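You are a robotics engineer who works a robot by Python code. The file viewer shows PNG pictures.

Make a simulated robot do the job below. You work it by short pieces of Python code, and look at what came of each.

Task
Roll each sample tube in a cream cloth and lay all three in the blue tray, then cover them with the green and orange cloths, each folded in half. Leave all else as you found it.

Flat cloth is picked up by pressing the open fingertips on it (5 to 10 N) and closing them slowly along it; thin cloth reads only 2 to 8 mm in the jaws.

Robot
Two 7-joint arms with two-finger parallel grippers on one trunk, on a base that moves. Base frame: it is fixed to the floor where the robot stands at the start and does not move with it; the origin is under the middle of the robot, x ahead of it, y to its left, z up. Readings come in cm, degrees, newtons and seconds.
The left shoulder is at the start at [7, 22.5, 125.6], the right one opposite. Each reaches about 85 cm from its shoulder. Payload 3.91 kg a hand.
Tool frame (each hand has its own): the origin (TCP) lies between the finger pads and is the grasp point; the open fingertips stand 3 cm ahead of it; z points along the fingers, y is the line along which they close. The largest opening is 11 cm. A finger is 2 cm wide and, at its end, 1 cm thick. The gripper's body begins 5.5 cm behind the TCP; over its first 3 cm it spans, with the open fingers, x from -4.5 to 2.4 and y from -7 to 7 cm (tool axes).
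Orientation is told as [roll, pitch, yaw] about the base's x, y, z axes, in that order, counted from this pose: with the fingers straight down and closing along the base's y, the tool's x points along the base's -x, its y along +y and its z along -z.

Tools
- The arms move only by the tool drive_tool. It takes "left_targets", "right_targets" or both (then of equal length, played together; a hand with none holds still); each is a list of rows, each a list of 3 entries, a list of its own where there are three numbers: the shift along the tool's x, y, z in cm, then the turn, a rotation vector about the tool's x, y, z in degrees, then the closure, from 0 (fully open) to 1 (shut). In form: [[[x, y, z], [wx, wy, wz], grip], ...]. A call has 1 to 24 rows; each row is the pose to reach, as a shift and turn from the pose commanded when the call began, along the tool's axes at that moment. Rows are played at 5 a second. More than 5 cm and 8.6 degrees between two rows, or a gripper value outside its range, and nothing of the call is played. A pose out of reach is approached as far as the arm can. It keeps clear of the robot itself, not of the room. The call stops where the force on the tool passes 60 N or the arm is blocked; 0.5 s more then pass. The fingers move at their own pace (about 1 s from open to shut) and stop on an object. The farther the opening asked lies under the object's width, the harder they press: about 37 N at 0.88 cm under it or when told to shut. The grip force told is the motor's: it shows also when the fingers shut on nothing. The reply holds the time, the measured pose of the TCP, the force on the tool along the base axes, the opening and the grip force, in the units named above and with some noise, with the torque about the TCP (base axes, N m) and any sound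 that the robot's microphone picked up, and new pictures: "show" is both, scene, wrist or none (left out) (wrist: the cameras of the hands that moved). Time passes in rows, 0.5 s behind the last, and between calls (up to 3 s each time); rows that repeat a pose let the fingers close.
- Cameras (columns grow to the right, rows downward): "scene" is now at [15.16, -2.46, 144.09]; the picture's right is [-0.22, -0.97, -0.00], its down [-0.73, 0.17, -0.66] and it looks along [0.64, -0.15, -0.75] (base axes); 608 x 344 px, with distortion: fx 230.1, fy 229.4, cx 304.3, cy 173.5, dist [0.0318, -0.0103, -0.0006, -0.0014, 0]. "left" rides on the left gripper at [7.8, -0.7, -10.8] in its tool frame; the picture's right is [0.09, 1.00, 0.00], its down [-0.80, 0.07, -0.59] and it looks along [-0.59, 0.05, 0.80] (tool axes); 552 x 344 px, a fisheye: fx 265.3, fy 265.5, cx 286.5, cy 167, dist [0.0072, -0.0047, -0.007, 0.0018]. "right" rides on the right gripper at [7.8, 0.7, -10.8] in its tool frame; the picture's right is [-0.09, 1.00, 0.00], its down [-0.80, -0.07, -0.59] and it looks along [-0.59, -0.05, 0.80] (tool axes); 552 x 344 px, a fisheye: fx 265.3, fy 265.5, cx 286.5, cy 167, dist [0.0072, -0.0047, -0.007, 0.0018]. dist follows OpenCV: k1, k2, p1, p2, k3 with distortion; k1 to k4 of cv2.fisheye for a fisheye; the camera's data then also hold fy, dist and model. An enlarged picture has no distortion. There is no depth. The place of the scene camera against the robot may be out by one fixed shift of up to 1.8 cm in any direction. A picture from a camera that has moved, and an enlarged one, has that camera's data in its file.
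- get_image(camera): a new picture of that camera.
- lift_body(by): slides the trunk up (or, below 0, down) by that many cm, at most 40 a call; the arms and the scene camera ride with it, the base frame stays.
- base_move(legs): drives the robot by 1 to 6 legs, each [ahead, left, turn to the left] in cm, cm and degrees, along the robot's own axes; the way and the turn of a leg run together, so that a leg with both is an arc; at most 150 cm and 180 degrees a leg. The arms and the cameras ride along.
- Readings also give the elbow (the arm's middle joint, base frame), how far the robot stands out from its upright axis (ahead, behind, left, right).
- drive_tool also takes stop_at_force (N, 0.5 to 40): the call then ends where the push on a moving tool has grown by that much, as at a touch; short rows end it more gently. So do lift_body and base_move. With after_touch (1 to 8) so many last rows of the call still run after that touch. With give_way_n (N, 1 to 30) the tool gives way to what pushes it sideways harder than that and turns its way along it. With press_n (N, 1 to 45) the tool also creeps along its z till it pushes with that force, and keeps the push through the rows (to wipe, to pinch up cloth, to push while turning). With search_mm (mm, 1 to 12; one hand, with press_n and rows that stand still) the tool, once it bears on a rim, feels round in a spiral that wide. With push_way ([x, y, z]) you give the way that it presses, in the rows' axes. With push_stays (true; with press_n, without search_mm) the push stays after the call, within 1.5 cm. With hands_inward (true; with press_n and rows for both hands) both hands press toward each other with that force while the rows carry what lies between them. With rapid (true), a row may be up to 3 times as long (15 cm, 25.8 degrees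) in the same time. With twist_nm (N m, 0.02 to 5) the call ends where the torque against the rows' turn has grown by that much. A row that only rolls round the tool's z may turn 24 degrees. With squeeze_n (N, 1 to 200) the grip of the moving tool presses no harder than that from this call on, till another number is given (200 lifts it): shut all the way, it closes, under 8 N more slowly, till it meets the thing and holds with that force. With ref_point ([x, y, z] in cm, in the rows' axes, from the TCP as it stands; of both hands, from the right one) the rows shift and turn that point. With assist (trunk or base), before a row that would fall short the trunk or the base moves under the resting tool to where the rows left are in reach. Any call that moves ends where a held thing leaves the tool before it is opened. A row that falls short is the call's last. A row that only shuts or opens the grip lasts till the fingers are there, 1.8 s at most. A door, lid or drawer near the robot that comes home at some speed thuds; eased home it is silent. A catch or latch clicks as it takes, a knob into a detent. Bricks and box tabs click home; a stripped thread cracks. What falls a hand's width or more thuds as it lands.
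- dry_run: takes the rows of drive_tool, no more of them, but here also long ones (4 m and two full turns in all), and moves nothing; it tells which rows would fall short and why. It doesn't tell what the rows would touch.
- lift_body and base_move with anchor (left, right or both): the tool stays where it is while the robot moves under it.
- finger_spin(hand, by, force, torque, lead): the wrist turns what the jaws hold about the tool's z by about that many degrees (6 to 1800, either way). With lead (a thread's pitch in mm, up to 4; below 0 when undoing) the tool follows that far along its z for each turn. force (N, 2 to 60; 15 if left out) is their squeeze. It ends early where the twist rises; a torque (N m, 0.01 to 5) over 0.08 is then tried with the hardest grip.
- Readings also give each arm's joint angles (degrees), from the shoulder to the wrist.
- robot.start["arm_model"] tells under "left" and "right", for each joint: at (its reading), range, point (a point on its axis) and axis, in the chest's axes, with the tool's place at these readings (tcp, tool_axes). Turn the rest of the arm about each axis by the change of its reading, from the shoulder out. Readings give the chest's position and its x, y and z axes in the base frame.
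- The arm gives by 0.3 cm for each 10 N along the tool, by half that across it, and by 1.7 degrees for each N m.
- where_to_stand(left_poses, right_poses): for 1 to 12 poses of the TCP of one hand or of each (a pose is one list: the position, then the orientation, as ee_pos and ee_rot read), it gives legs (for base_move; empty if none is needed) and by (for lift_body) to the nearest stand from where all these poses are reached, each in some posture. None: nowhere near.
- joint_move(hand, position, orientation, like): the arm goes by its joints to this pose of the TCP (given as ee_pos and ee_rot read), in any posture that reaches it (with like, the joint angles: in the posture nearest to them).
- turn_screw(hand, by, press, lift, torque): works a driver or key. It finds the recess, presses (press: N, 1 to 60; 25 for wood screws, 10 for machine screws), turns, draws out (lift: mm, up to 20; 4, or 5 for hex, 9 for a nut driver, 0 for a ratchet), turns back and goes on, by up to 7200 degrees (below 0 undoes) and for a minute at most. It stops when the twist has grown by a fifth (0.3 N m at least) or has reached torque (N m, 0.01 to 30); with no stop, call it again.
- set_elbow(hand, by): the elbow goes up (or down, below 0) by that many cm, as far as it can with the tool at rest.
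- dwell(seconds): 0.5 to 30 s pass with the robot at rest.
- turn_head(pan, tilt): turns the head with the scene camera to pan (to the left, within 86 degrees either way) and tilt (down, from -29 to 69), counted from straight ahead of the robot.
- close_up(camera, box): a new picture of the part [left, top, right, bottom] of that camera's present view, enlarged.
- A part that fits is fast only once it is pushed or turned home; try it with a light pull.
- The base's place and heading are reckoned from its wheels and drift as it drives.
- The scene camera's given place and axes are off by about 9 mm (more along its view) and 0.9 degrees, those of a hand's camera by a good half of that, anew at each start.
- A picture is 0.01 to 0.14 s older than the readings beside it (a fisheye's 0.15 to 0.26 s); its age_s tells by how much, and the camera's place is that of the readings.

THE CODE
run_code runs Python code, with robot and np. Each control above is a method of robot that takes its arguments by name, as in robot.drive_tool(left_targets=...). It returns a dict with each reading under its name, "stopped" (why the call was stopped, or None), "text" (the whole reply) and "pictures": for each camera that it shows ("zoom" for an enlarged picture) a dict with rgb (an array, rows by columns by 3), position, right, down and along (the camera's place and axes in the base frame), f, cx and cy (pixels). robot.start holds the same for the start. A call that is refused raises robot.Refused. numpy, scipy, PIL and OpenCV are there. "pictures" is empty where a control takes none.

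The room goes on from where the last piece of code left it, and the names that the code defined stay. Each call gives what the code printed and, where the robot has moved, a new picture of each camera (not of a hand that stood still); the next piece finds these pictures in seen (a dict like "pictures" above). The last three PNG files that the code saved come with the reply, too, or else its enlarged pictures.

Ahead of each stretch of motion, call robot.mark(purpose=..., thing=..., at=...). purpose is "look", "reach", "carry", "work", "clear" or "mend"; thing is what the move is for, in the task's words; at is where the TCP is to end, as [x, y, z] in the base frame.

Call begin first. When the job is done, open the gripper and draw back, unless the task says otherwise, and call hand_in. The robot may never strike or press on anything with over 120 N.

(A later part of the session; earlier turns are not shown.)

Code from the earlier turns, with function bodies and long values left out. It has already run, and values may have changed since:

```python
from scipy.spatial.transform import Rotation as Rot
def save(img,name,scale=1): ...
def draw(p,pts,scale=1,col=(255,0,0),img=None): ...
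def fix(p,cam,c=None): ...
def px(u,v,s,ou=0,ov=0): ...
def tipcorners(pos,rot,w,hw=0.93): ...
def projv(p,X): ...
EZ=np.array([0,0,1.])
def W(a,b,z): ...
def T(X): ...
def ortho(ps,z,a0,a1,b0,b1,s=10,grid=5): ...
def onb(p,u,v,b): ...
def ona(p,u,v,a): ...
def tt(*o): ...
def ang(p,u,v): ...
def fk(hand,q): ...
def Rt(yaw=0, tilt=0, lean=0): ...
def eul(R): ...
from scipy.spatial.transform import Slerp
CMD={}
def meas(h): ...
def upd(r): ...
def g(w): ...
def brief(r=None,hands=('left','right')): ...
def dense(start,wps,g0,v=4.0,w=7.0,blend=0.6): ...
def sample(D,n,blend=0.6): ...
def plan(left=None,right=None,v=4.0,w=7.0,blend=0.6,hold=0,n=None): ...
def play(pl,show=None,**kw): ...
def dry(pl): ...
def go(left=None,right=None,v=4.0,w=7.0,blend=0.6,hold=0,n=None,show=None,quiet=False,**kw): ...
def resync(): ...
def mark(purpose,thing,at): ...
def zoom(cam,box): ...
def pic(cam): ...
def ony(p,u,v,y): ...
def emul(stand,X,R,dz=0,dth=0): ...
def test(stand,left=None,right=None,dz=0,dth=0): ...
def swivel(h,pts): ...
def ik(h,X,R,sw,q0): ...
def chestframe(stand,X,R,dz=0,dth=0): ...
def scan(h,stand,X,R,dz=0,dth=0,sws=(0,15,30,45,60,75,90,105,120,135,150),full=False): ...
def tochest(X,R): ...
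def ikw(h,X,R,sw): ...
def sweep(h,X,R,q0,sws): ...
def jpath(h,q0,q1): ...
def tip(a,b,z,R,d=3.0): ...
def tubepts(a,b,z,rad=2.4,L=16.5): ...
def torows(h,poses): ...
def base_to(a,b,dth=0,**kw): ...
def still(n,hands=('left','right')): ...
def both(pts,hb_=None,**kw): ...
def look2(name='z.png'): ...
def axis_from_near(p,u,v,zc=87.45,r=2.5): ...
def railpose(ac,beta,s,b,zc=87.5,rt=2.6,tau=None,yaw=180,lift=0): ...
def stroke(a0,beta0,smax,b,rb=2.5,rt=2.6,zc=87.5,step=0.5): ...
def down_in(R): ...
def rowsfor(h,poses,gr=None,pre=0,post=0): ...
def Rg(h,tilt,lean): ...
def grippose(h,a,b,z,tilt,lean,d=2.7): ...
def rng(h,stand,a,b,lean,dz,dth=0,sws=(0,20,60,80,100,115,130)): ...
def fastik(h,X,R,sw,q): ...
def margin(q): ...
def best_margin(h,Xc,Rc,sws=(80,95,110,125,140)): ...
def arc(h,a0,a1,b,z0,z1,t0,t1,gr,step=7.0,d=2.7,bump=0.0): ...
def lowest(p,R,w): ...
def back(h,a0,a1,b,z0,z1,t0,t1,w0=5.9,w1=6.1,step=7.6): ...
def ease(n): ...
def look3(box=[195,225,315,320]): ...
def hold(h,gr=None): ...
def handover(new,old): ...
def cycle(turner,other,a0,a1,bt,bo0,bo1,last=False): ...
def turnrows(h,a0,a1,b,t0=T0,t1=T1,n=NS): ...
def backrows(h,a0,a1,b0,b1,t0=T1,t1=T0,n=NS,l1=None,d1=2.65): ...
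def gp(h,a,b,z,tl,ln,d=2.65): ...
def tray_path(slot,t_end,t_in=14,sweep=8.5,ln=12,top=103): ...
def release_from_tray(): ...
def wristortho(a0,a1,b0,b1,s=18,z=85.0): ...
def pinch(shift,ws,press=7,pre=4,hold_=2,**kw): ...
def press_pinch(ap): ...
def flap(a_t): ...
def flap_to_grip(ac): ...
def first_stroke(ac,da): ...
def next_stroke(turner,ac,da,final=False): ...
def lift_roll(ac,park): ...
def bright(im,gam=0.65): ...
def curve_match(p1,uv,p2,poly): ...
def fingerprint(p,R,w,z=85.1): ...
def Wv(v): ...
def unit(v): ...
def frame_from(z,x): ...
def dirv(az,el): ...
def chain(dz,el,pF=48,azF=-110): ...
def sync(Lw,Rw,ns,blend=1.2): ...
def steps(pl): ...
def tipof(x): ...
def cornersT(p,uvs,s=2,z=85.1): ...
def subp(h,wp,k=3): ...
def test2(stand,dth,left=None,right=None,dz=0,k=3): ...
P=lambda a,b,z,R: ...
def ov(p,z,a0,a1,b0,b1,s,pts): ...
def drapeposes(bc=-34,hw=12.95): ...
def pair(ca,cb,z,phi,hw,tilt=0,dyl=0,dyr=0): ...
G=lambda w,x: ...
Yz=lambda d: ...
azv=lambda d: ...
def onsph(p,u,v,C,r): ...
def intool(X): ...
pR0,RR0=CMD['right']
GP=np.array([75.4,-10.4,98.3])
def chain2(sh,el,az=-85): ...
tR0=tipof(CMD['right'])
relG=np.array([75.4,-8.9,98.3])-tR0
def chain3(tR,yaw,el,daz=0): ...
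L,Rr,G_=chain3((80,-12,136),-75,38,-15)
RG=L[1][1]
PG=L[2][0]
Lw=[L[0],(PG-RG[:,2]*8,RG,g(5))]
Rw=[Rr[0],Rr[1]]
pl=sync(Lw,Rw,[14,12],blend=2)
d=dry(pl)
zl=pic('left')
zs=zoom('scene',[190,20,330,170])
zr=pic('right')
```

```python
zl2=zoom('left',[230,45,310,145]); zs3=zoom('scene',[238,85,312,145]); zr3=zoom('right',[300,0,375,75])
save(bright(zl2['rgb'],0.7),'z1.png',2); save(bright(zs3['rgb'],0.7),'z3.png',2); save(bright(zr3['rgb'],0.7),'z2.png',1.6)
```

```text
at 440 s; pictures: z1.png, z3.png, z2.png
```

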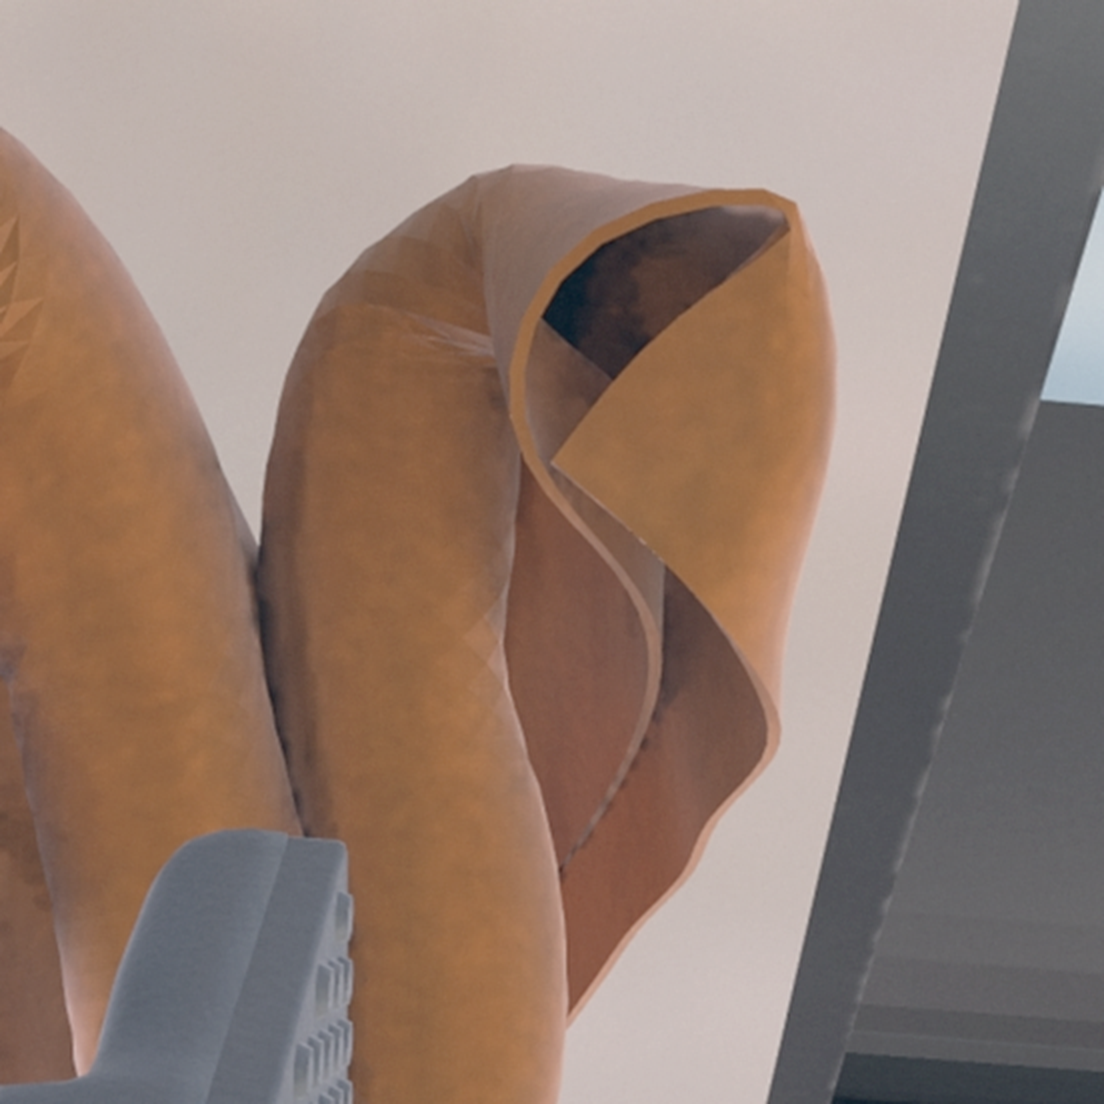

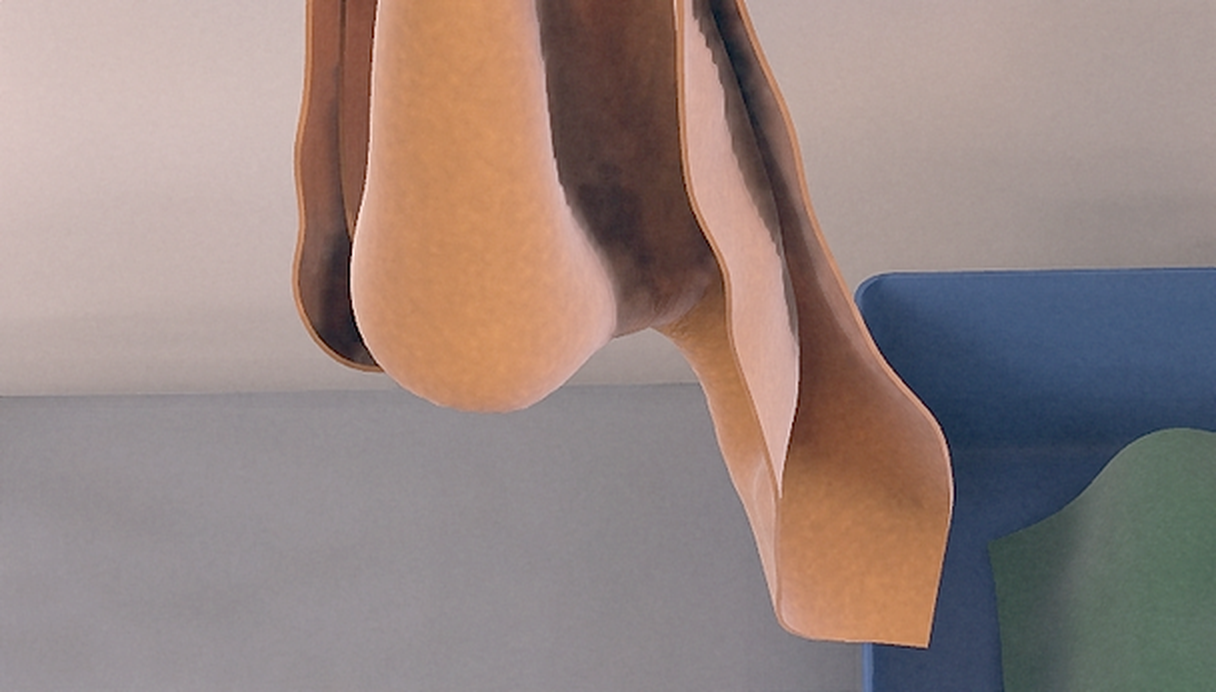

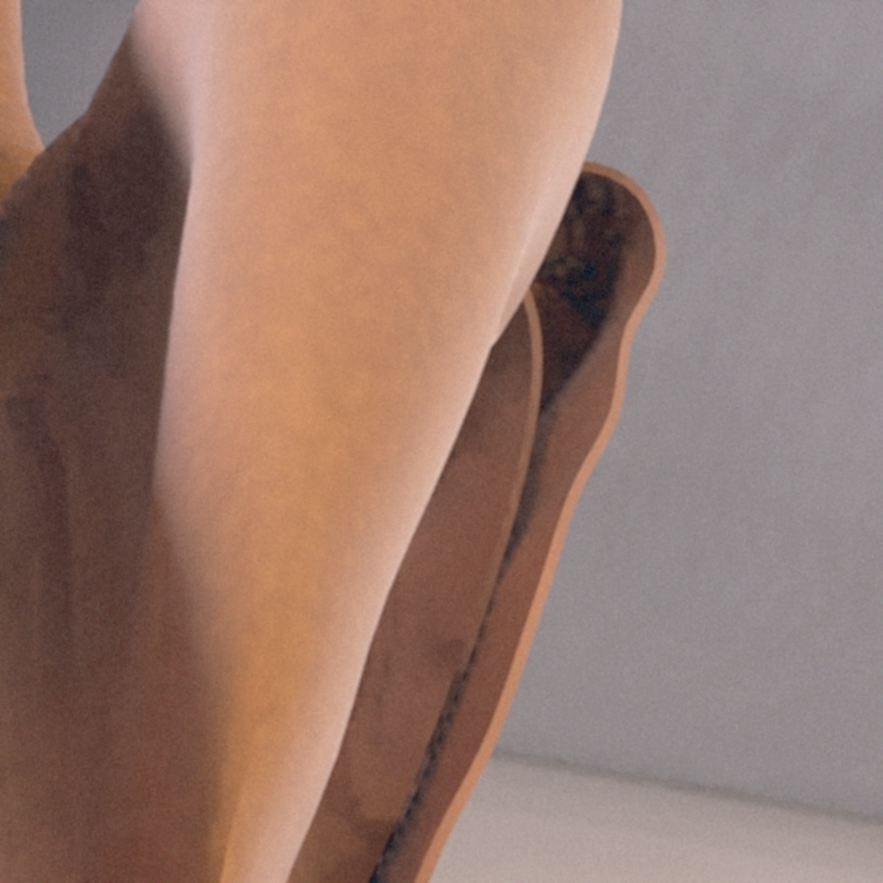

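```python
pL_,RL_=meas('left')
def intoolL(X): return np.round(RL_.T@(Wv(X)-pL_),2)
El=[px(u,v,2) for u,v in [(570,1020),(640,925),(700,850),(770,765),(778,720),(740,650),(660,555),(552,463)]]
for u,v in [(305,50),(297,160),(297,280),(320,335),(350,362),(380,370)]:
    X,e=curve_match(zs3,px(u,v,2),zl2,El); print('outer',X,e,intoolL(X))
tR1=tipof(CMD['right']); old2new=lambda X: tR1+Yz(-75)@(np.array(X)-tR0)
im=np.ascontiguousarray(bright(zl2['rgb'],0.7))
for nm,X in (('O1',(76.46,-9.4,95.16)),('fold',(74.89,-8.62,95.88)),('loop',(74.69,-9.66,94.83)),('bulge',(74.69,-11.21,99.86))):
    Y=old2new(X); print(nm,Y,intoolL(Y)); im=draw(zl2,[Wv(Y)],img=im)
Ei=[px(u,v,2) for u,v in [(562,868),(620,785),(655,690),(650,630),(600,550),(530,460),(517,390),(540,300),(610,235),(720,198),(795,215)]]
for u,v in [(500,570),(530,450),(538,350),(527,295)]:
    X,e=curve_match(zr3,px(u,v,1.6),zl2,Ei); print('inner',X,e,intoolL(X))
X,e=tt((zs3,*px(930,647,2)),(zl,*px(228,103,2))); print('O3',X,e,intoolL(X))
X,e=tt((zs3,*px(490,411,2)),(zl,*px(505,333,2))); print('ridge',X,e,intoolL(X))
save(im,'z1.png',1.6)
```

```text
outer [ 80.66  -6.95 123.11] 0.0 [-6.06 -0.97 14.94]
outer [ 80.58  -6.33 120.7 ] 0.01 [-4.21 -0.37 13.4 ]
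outer [ 80.19  -5.85 118.12] 0.0 [-2.41  0.12 11.51]
outer [ 80.36  -5.95 116.48] 0.0 [-1.01  0.01 10.64]
outer [ 78.33  -6.94 117.85] 0.0 [-3.34 -0.97  9.87]
outer [ 80.68  -6.88 115.15] 0.01 [ 0.23 -0.91 10.06]
O1 [ 81.11  -7.   112.75] [ 2.39 -1.04  8.93]
fold [ 81.45  -5.28 113.47] [2.04 0.68 9.65]
loop [ 80.4   -5.36 112.42] [2.22 0.61 8.17]
bulge [ 78.9   -5.76 117.45] [-2.67  0.22 10.08]
inner [ 82.15  -7.03 121.73] 0.0 [-4.05 -1.07 15.27]
inner [ 81.93  -6.75 119.68] 0.1 [-2.58 -0.79 13.84]
inner [ 81.36  -6.78 118.64] 0.03 [-2.1  -0.82 12.75]
inner [ 80.41  -7.27 119.48] 0.0 [-3.35 -1.3  12.51]
O3 [ 79.05 -17.83 107.94] [0.13, 0.13] [  4.89 -11.87   4.33]
ridge [ 75.43  -9.36 119.61] [0.58, 0.58] [-6.52 -3.38  8.66]
at 440 s; pictures: z1.png
```

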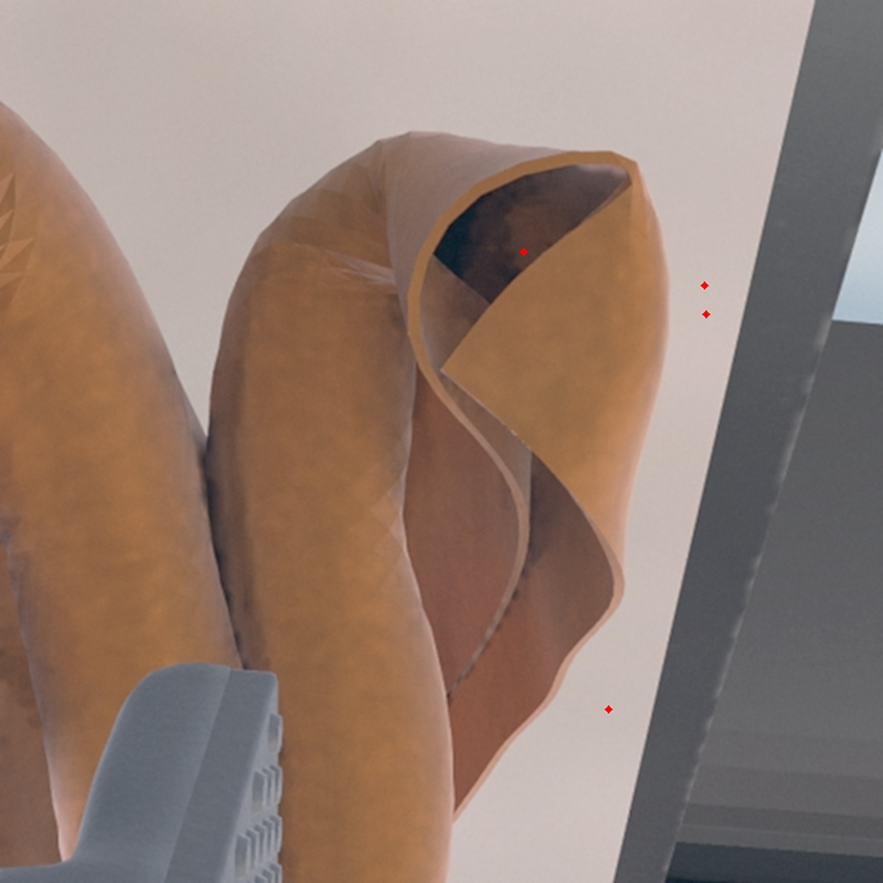

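```python
zl3=zoom('left',[105,35,235,155]); zs4=zoom('scene',[272,100,316,146]); zr4=zoom('right',[255,0,325,70])
save(bright(zl3['rgb'],0.7),'z1.png',2); save(bright(zs4['rgb'],0.7),'z3.png',2); save(bright(zr4['rgb'],0.7),'z2.png',1.6)
```

```text
at 440 s; pictures: z1.png, z3.png, z2.png
```

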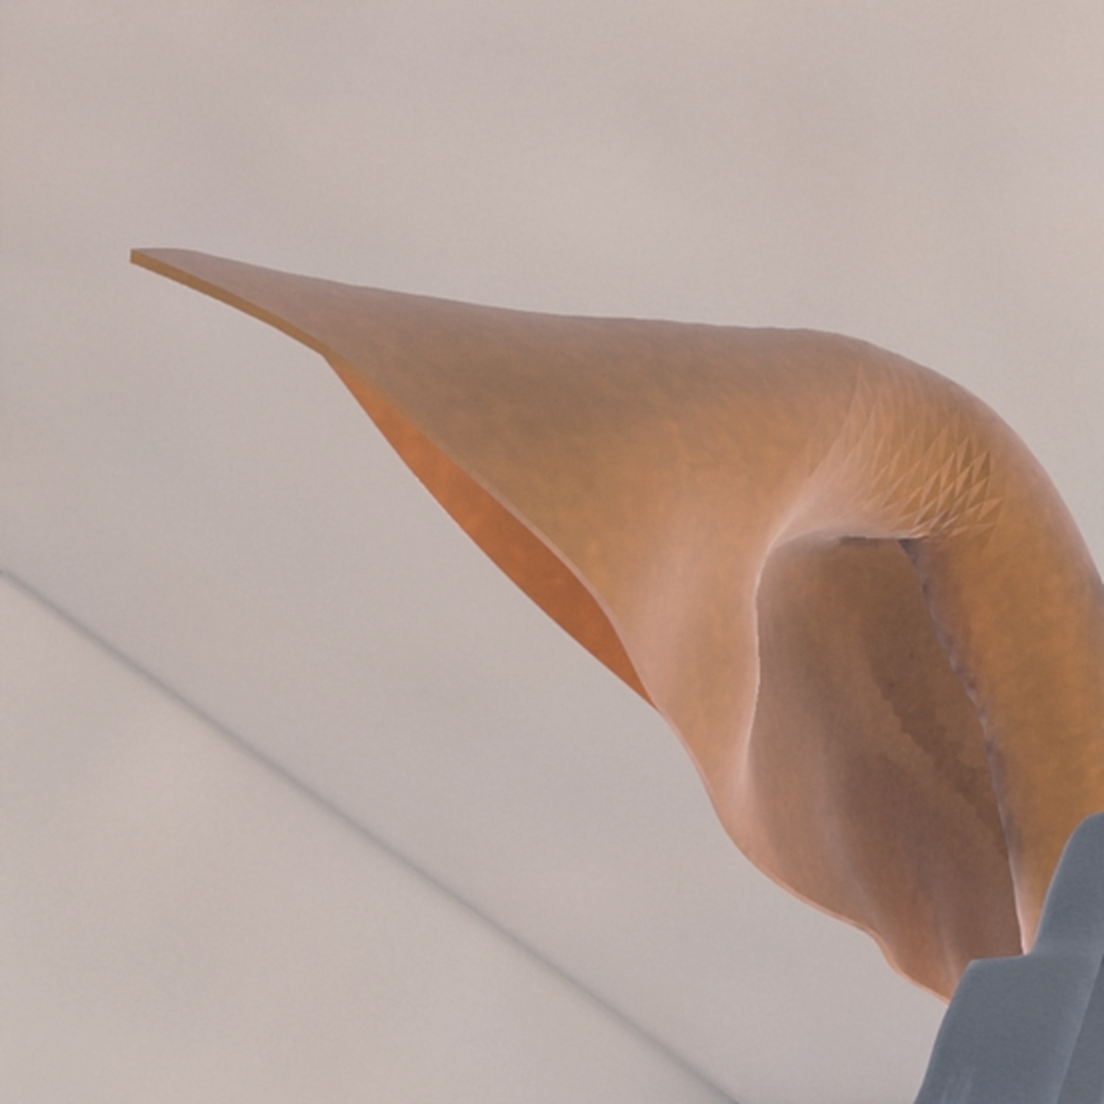

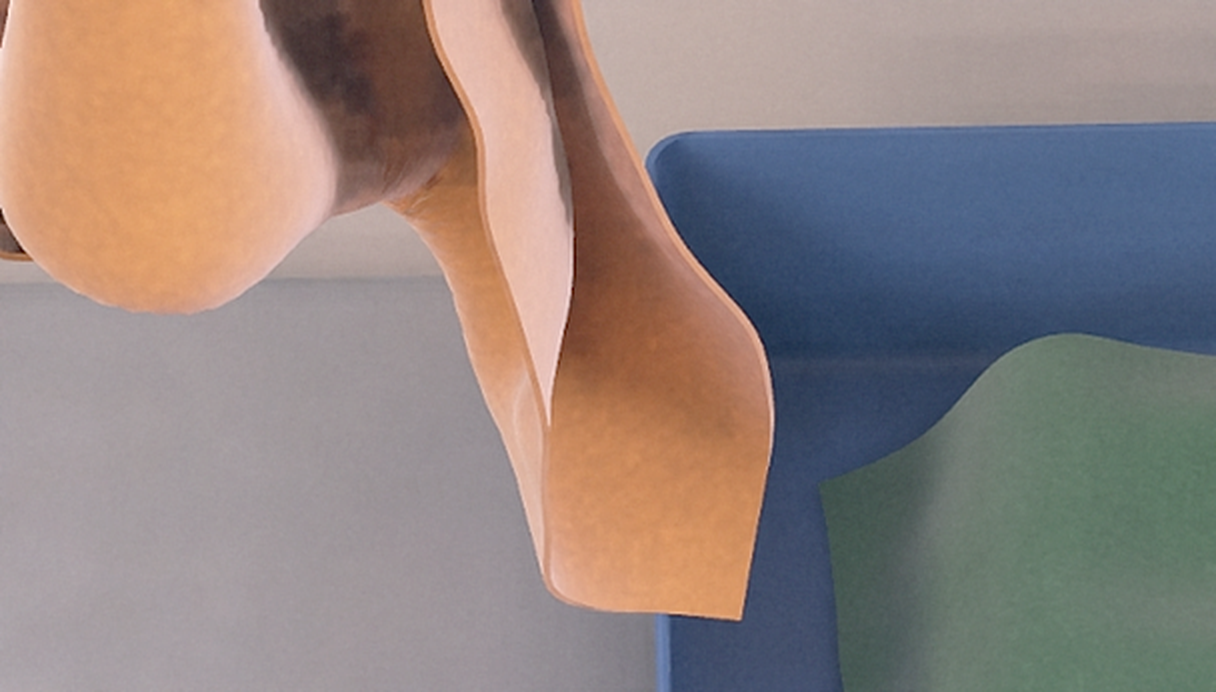

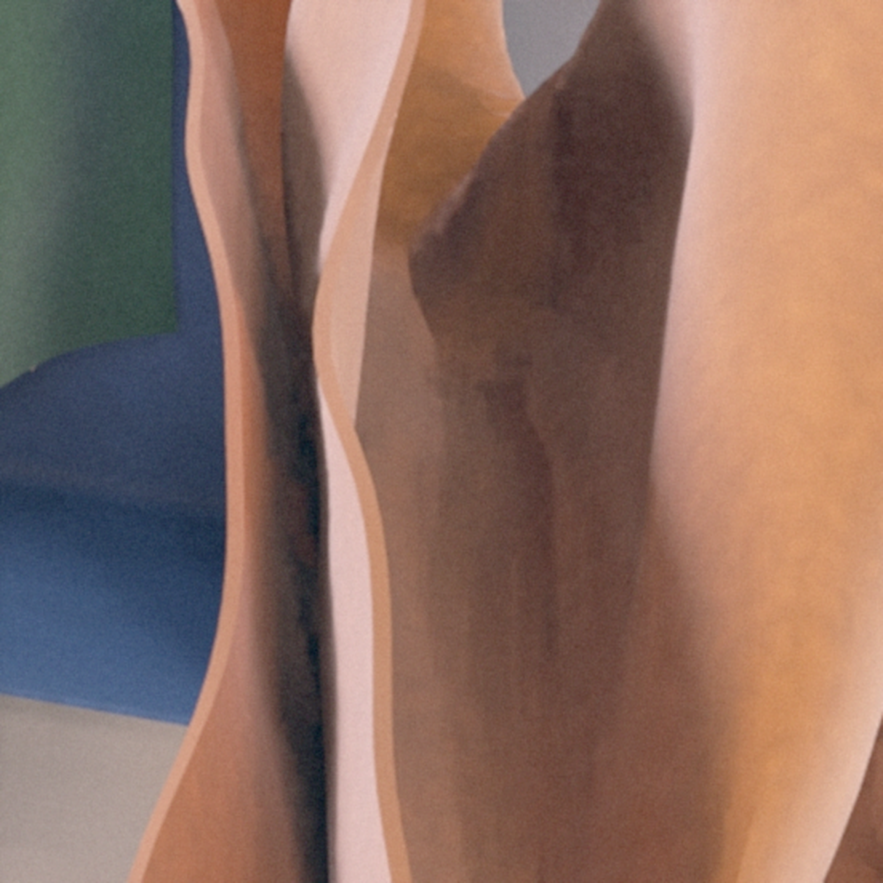

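```python
Eq=[px(u,v,2) for u,v in [(131,256),(230,300),(322,350),(400,415),(480,482),(560,560),(615,630),(660,712),(700,780),(735,845),(800,898),(872,935),(895,968),(945,1000)]]
edge=[]
for u,v in [(742,619),(660,613),(590,607),(555,592),(546,560),(547,490),(547,425),(520,340),(487,230),(478,140),(440,50)]:
    X,e=curve_match(zs4,px(u,v,2),zl3,Eq); edge.append(X); print((u,v),X,e,'s=%.1f'%sum(np.linalg.norm(edge[i+1]-edge[i]) for i in range(len(edge)-1)))
Eo2=[px(u,v,2) for u,v in [(131,256),(230,290),(322,350),(400,455),(480,545),(570,630),(660,712)]]
for u,v in [(755,530),(773,420),(755,335),(690,260)]:
    print('outer',curve_match(zs4,px(u,v,2),zl3,Eo2))
Ef=[px(u,v,2) for u,v in [(330,290),(450,300),(560,315),(700,322),(830,332),(900,360),(800,520),(770,550),(900,535)]]
for u,v in [(520,490),(490,400),(455,300),(400,210)]:
    print('fold',curve_match(zs4,px(u,v,2),zl3,Ef))
print(tipof(CMD['right']))
```

```text
(742, 619) [ 78.99 -17.83 107.99] 0.2 s=0.0
(660, 613) [ 78.72 -16.52 108.46] 0.01 s=1.4
(590, 607) [ 78.12 -15.35 109.45] 0.01 s=3.1
(555, 592) [ 77.76 -14.81 110.32] 0.0 s=4.1
(546, 560) [ 77.66 -14.71 111.28] 0.01 s=5.1
(547, 490) [ 77.45 -14.81 113.26] 0.0 s=7.1
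(547, 425) [ 77.28 -14.88 114.97] 0.01 s=8.8
(520, 340) [ 77.15 -14.58 116.99] 0.01 s=10.9
(487, 230) [ 77.41 -14.22 118.97] 0.01 s=12.9
(478, 140) [ 77.48 -14.19 120.63] 0.01 s=14.6
(440, 50) [ 77.49 -13.78 122.25] 0.01 s=16.2
outer (array([ 79.85, -18.16, 109.21]), 0.01)
outer (array([ 80.71, -18.46, 111.  ]), 0.01)
outer (array([ 80.37, -18.13, 113.45]), 0.01)
outer (array([ 79.76, -17.1 , 115.8 ]), 0.0)
fold (array([ 80.36, -14.2 , 109.77]), 0.02)
fold (array([ 79.81, -13.88, 112.67]), 0.0)
fold (array([ 82.38, -13.26, 112.2 ]), 0.02)
fold (array([ 83.14, -12.75, 113.38]), 0.62)
[ 80. -12. 136.]
at 440 s; pictures: none, as the robot has not moved
```

```python
RQ=frame_from(dirv(4,25),-EZ); tipQ=np.array([79.7,-14.55,112.7]); PQ=Wv(tipQ)-3*RQ[:,2]
Lw=[(PQ-RQ[:,2]*6.5,RQ,g(2.2)),(PQ-RQ[:,2]*3.5,RQ,g(2.0))]
pl=sync(Lw,None,[5,2],blend=0.7); steps(pl); d=dry(pl)
if 'every row' in d['text']:
    mark('mend','orange cloth',PQ); r=play(pl); brief(r,['left'])
zl3=zoom('left',[235,40,355,170]); zs4=zoom('scene',[265,105,321,165])
pts=[Wv(X) for X in edge]
save(draw(zl3,pts,img=np.ascontiguousarray(bright(zl3['rgb'],0.7))),'z1.png',1.8); save(bright(zs4['rgb'],0.7),'z3.png',2)
```

```text
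left max step 1.84 cm 2.6 deg 9
dry(9 rows): every row is in reach
t 442.9 stopped: None
  left T [ 73.81 -15.13 109.94] rot [179.5, -64.8, 177.7] F [-5.21  0.59  2.4 ] w 1.96 gf 0.0 elb [ 36.21   7.94 108.1 ] q [-12.7, 4.8, -51.2, 95.6, 67.6, 34.1, 3.0]
  > left joints allow a turn about the tool's z of: [180.0, -130.0]
at 443 s; pictures: scene, left, z1.png, z3.png
```

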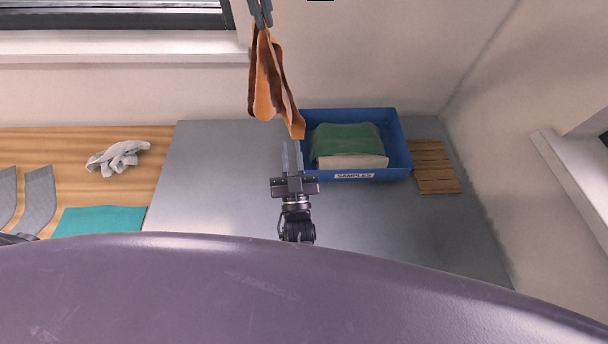

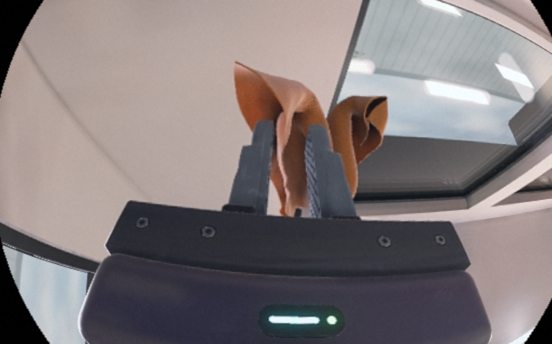

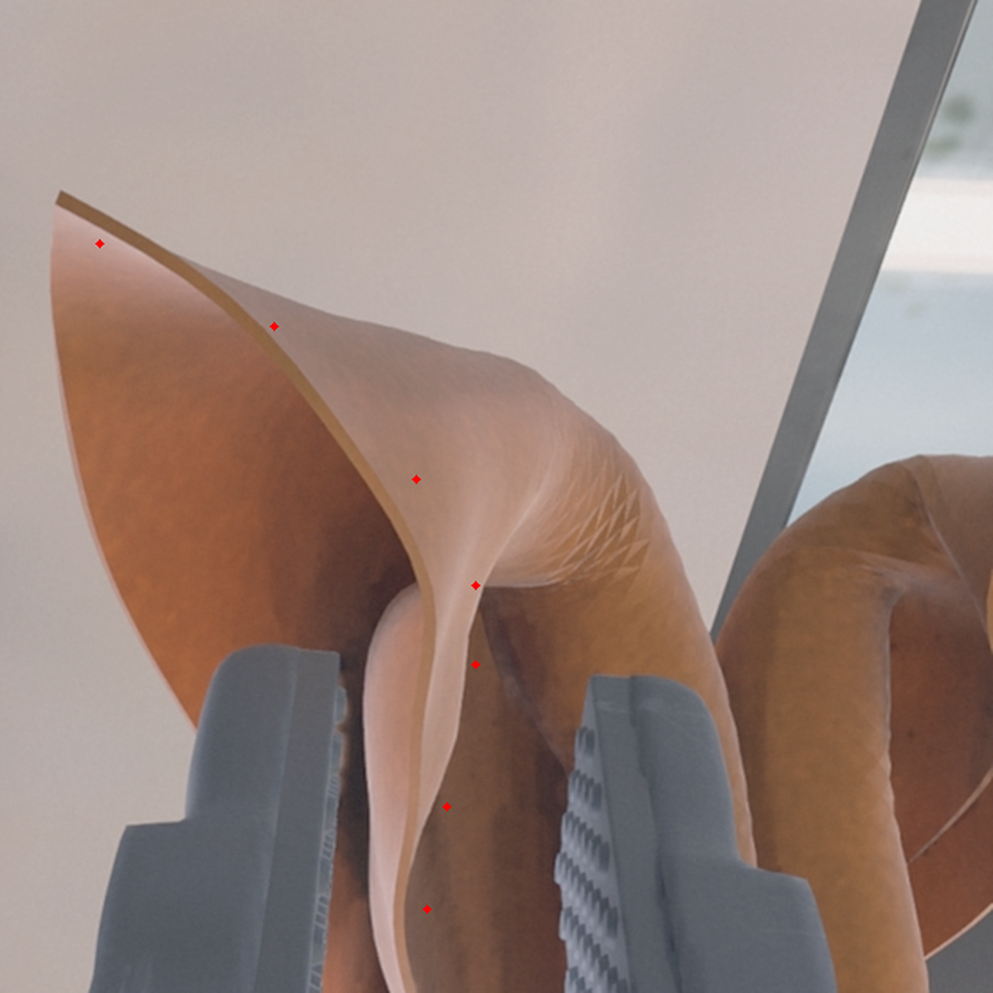

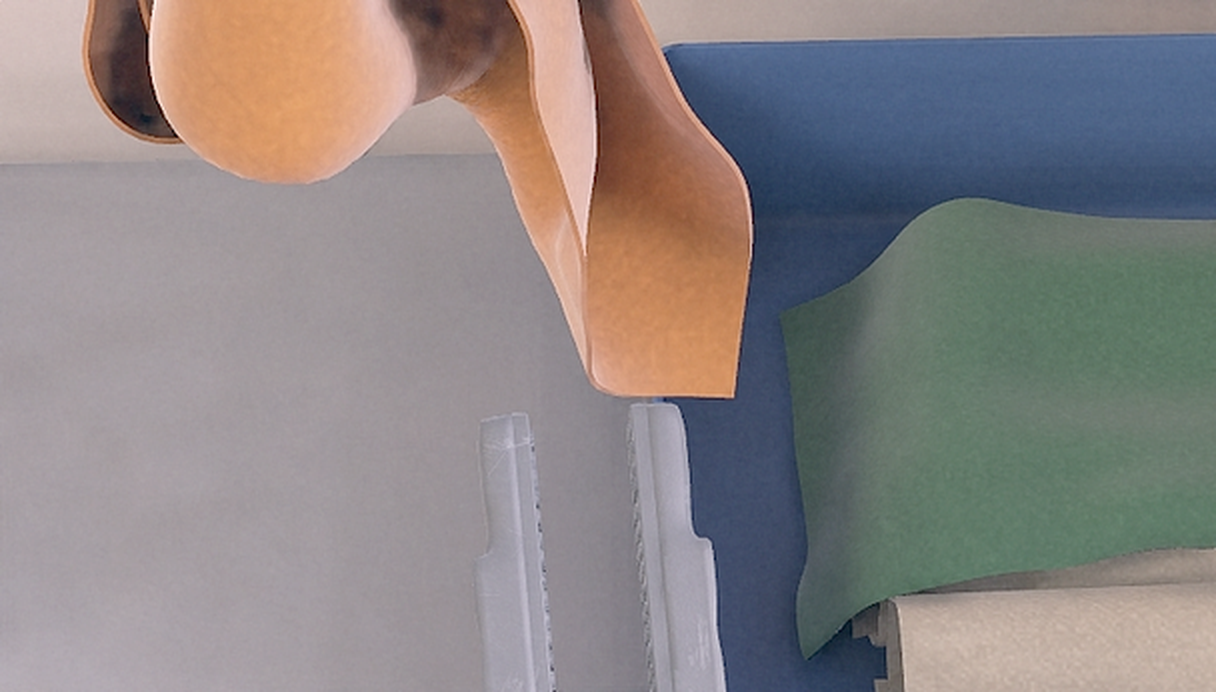

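```python
X,e=tt((zs4,*px(734,397,2)),(zl3,*px(58,197,1.8))); print('O3 now',X,e)
dq=X-edge[0]; print(dq)
PQ2=PQ+Wv([np.clip(dq[0],-0.5,0.5),-0.2,np.clip(dq[2],-0.5,0.5)])
go(left=[(PQ2,RQ,g(1.8))],v=1.5,hold=1)
zl4=zoom('left',[235,60,355,190])
r=play({'left':[(PQ2,RQ,1.0)]}); brief(r,['left'])
zs4=zoom('scene',[265,105,321,165]); zl3=zoom('left',[235,60,355,190])
save(np.hstack([bright(zl4['rgb'],0.7),bright(zl3['rgb'],0.7)]),'z1.png',1.2); save(bright(zs4['rgb'],0.7),'z3.png',2)
```

```text
O3 now [ 79.48 -18.22 107.99] [0.04, 0.04]
[ 0.49 -0.39 -0.  ]
t 444.6 stopped: None
  left T [ 77.4  -15.1  111.43] rot [179.5, -64.7, 177.8] F [-3.55 -0.62  0.1 ] w 1.96 gf 0.1 elb [ 38.37   7.6  107.7 ] q [-8.5, 4.8, -48.9, 95.7, 64.6, 29.9, 1.7]
  > left joints allow a turn about the tool's z of: [180.0, -120.0]
t 445.3 stopped: None
  left T [ 77.42 -15.15 111.46] rot [179.5, -64.8, 177.7] F [-4.12 -0.09  0.7 ] w 0.18 gf 37.5 elb [ 38.37   7.6  107.7 ] q [-8.5, 4.7, -48.9, 95.7, 64.6, 29.8, 1.6]
  > left joints allow a turn about the tool's z of: [180.0, -120.0]
at 446 s; pictures: scene, left, z1.png, z3.png
```

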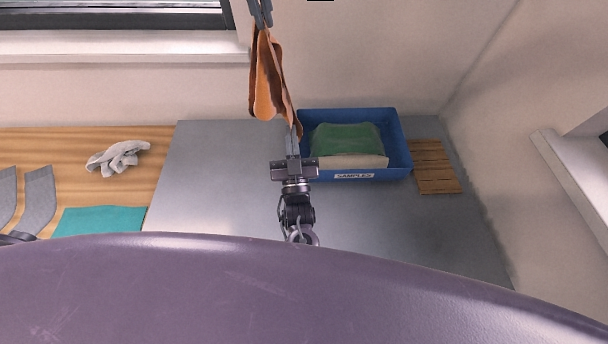

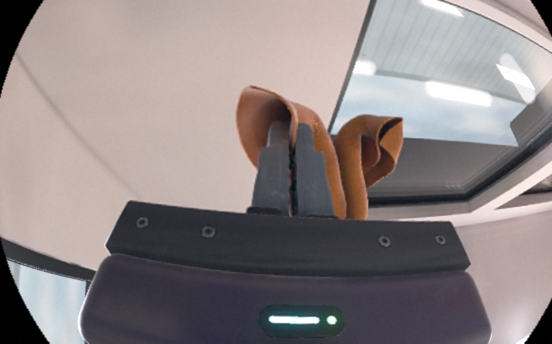

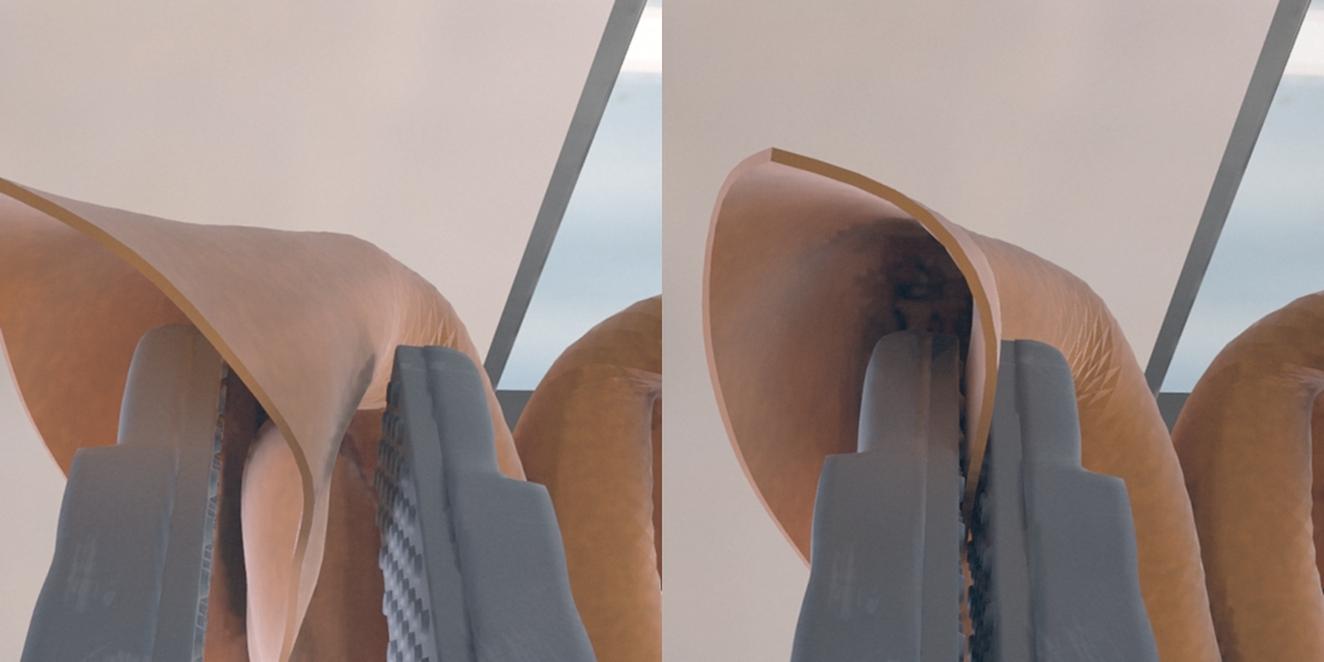

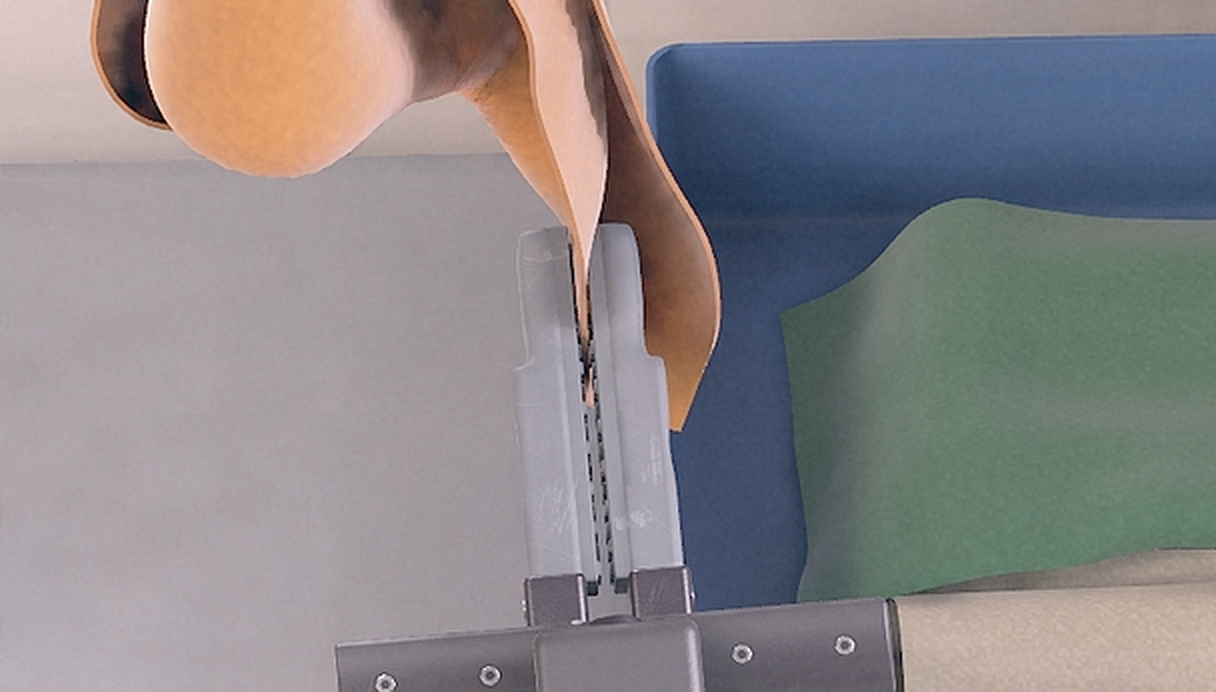

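```python
pR1,RR1=CMD['right']
mark('mend','orange cloth',pR1+EZ*2.4)
rows=[(pR1+EZ*z,RR1,1.0) for z in (0.3,0.8,1.3,1.9,2.4)]
r=play({'right':rows},squeeze_n=3); brief(r)
zr3=zoom('right',[225,0,385,170]); zs=zoom('scene',[190,0,330,170])
save(bright(zr3['rgb'],0.8),'z2.png',1.8); save(bright(zs['rgb'],0.8),'z3.png',2)
```

```text
t 447.3 stopped: None
  left T [ 77.45 -15.08 111.46] rot [179.6, -64.7, 177.7] F [-3.71 -0.95  2.2 ] w 0.18 gf 37.5 elb [ 38.37   7.6  107.8 ] q [-8.5, 4.7, -48.8, 95.6, 64.6, 30.0, 1.8]
  right T [ 78.79 -12.03 141.13] rot [-8.2, -22.0, 7.9] F [-0.67  0.52 -0.3 ] w 0.22 gf 4.6 elb [ 49.51 -34.28 162.5 ] q [149.4, -9.7, -109.1, 75.5, -72.3, 40.6, 152.8]
  > right joints allow a turn about the tool's z of: [20.0, -350.0]
at 449 s; pictures: scene, right, z2.png, z3.png
```

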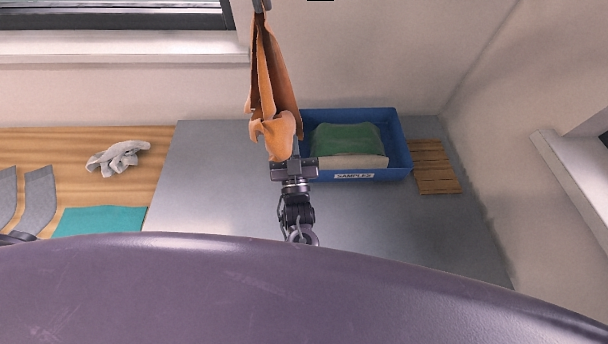

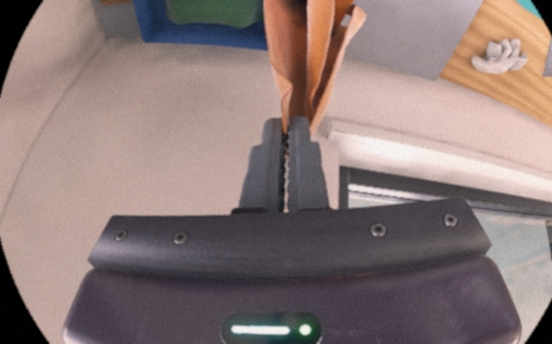

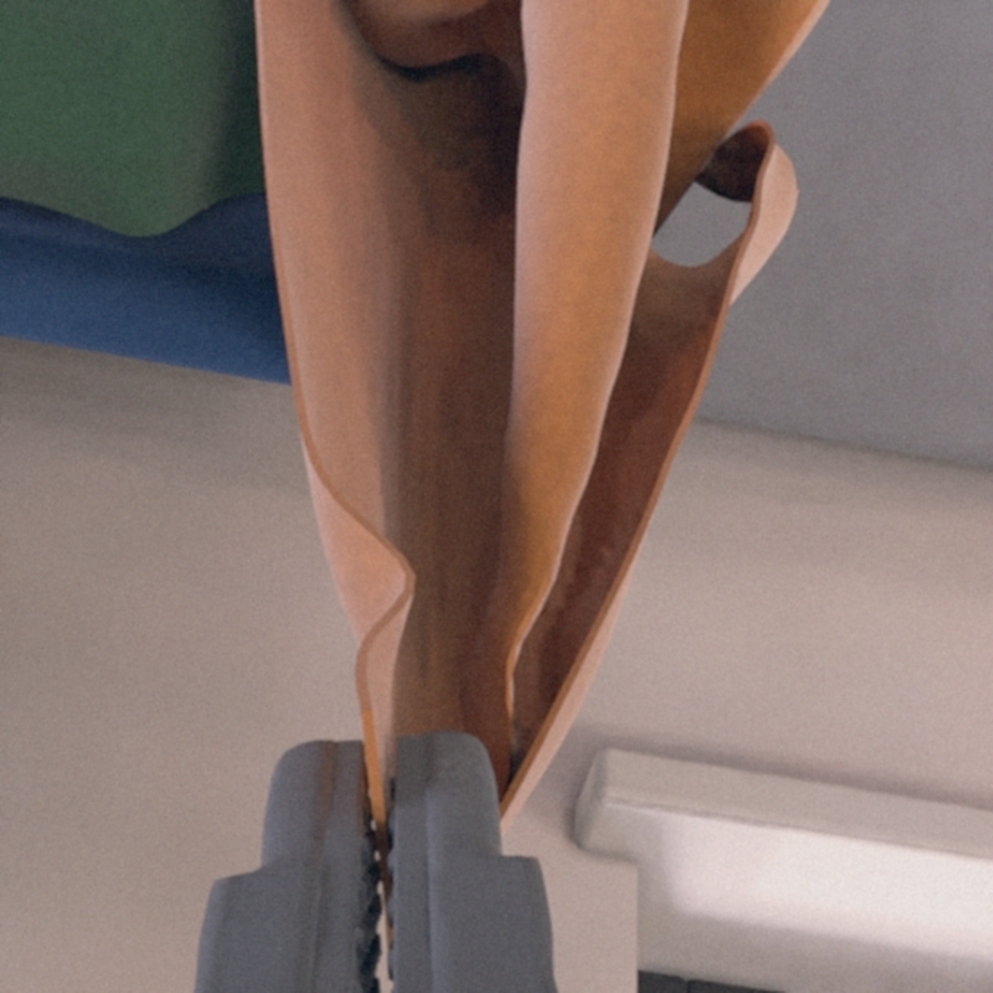

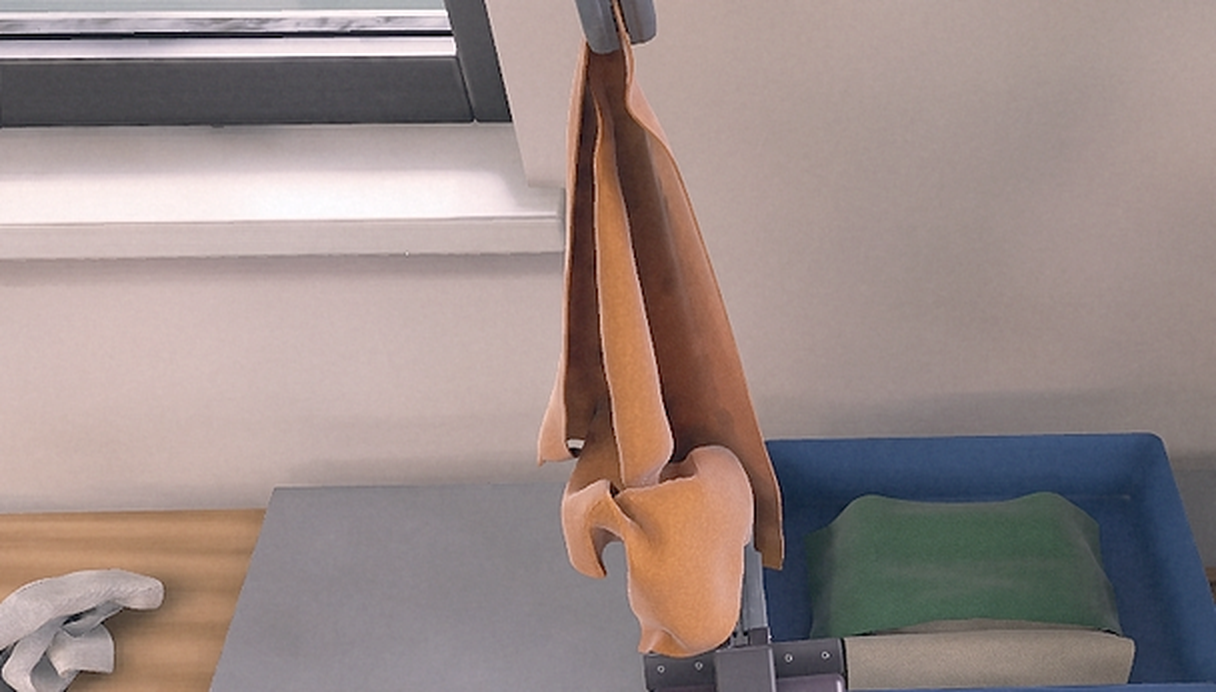

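```python
RF2=frame_from(dirv(-75,-45),dirv(-165,0)); RS2=frame_from(dirv(-78,-25),dirv(-168,10))
sL=Slerp([0,1],Rot.from_matrix([CMD['left'][1],RS2]))
RA=frame_from(dirv(-20,10),dirv(-110,-25)); RB=frame_from(dirv(-50,-10),dirv(-140,0))
for yw,le in ((0,45),(10,45),(20,45),(0,60),(10,60)):
    RRs=Rt(yw,0,le); sR=Slerp([0,1],Rot.from_matrix([CMD['right'][1],RRs]))
    Lw=[(tip(73,-7,113,RA),RA,1),(tip(76,5,116,RB),RB,1),(tip(83,14.2,117,RS2),RS2,1),(tip(70,14.2,97,RF2),RF2,1),(tip(58,14.2,86.5,RF2),RF2,1)]
    Rw=[(tip(80,-13,134,sR(0.3).as_matrix()),sR(0.3).as_matrix(),1),(tip(81,-13,126,sR(0.65).as_matrix()),sR(0.65).as_matrix(),1),(tip(83,-11.8,117,RRs),RRs,1),(tip(70,-11.8,97,RRs),RRs,1),(tip(58,-11.8,86.5,RRs),RRs,1)]
    print(yw,le,end=' '); d=dry({'left':subp('left',Lw,4),'right':subp('right',Rw,4)})
```

```text
0 45 dry(20 rows): every row is in reach
10 45 dry(20 rows): every row is in reach
20 45 dry(20 rows): every row is in reach
0 60 dry(20 rows): every row is in reach
10 60 dry(20 rows): every row is in reach
at 449 s; pictures: scene
```

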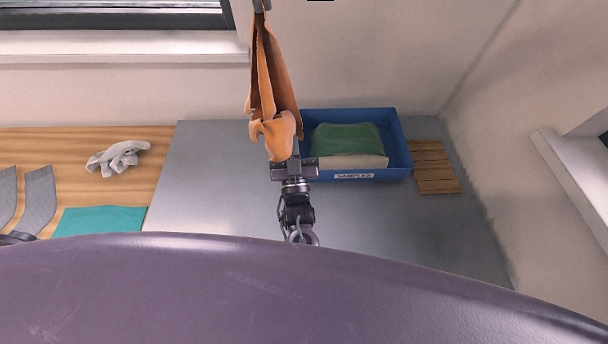

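```python
ok=False
for yw,le in ((-15,62),(0,60)):
    RRs=Rt(yw,0,le); sR=Slerp([0,1],Rot.from_matrix([CMD['right'][1],RRs]))
    Lw=[(tip(74,-8,115,RA),RA,1),(tip(76,4,116,RB),RB,1),(tip(82,14,116.5,RS2),RS2,1)]
    Rw=[(tip(81,-13,135.5,sR(0.3).as_matrix()),sR(0.3).as_matrix(),1),(tip(82,-13,128,sR(0.65).as_matrix()),sR(0.65).as_matrix(),1),(tip(82,-11.5,119.5,RRs),RRs,1)]
    pl=sync(Lw,Rw,[9,7,6]); steps(pl); d=dry(pl)
    if 'every row' in d['text']: ok=True; break
print([round(float(np.linalg.norm(tipof(a)-tipof(b))),1) for a,b in zip(pl['left'],pl['right'])])
if ok:
    mark('work','orange cloth',Lw[-1][0]); r=play(pl,squeeze_n=200); brief(r)
zl=pic('left'); zs=zoom('scene',[140,70,320,200]); zr=pic('right')
save(bright(zl['rgb'],0.9),'z1.png',1.6); save(bright(zs['rgb'],0.8),'z3.png',2); save(bright(zr['rgb'],0.9),'z2.png',1.6)
```

```text
left max step 2.11 cm 8.5 deg 24
right max step 1.56 cm 4.5 deg 24
dry(24 rows): every row is in reach
[25.6, 25.2, 24.6, 24.1, 23.7, 23.3, 22.9, 22.6, 22.3, 21.9, 21.4, 21.0, 20.7, 20.6, 20.7, 21.0, 21.3, 21.6, 22.0, 22.5, 23.3, 24.3, 25.2, 25.7]
t 455.3 stopped: None
  left T [ 81.49  16.59 117.78] rot [-64.8, 8.1, 9.0] F [-2.74 -1.53  3.7 ] w 0.18 gf 37.2 elb [ 46.29  34.93 144.2 ] q [15.6, 105.2, -45.6, 97.5, -3.2, 62.2, 162.5]
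  right T [ 81.98 -14.27 120.9 ] rot [61.4, 13.0, -13.9] F [ 1.15  1.35 -2.2 ] w 0.18 gf 37.0 elb [ 57.26 -55.41 133.2 ] q [80.0, 28.2, -80.9, 86.8, -43.9, 30.9, 163.0]
  > left joints allow a turn about the tool's z of: [360.0, -20.0]
  > right joints allow a turn about the tool's z of: [30.0, -360.0]
at 457 s; pictures: scene, right, left, z1.png, z3.png, z2.png
```

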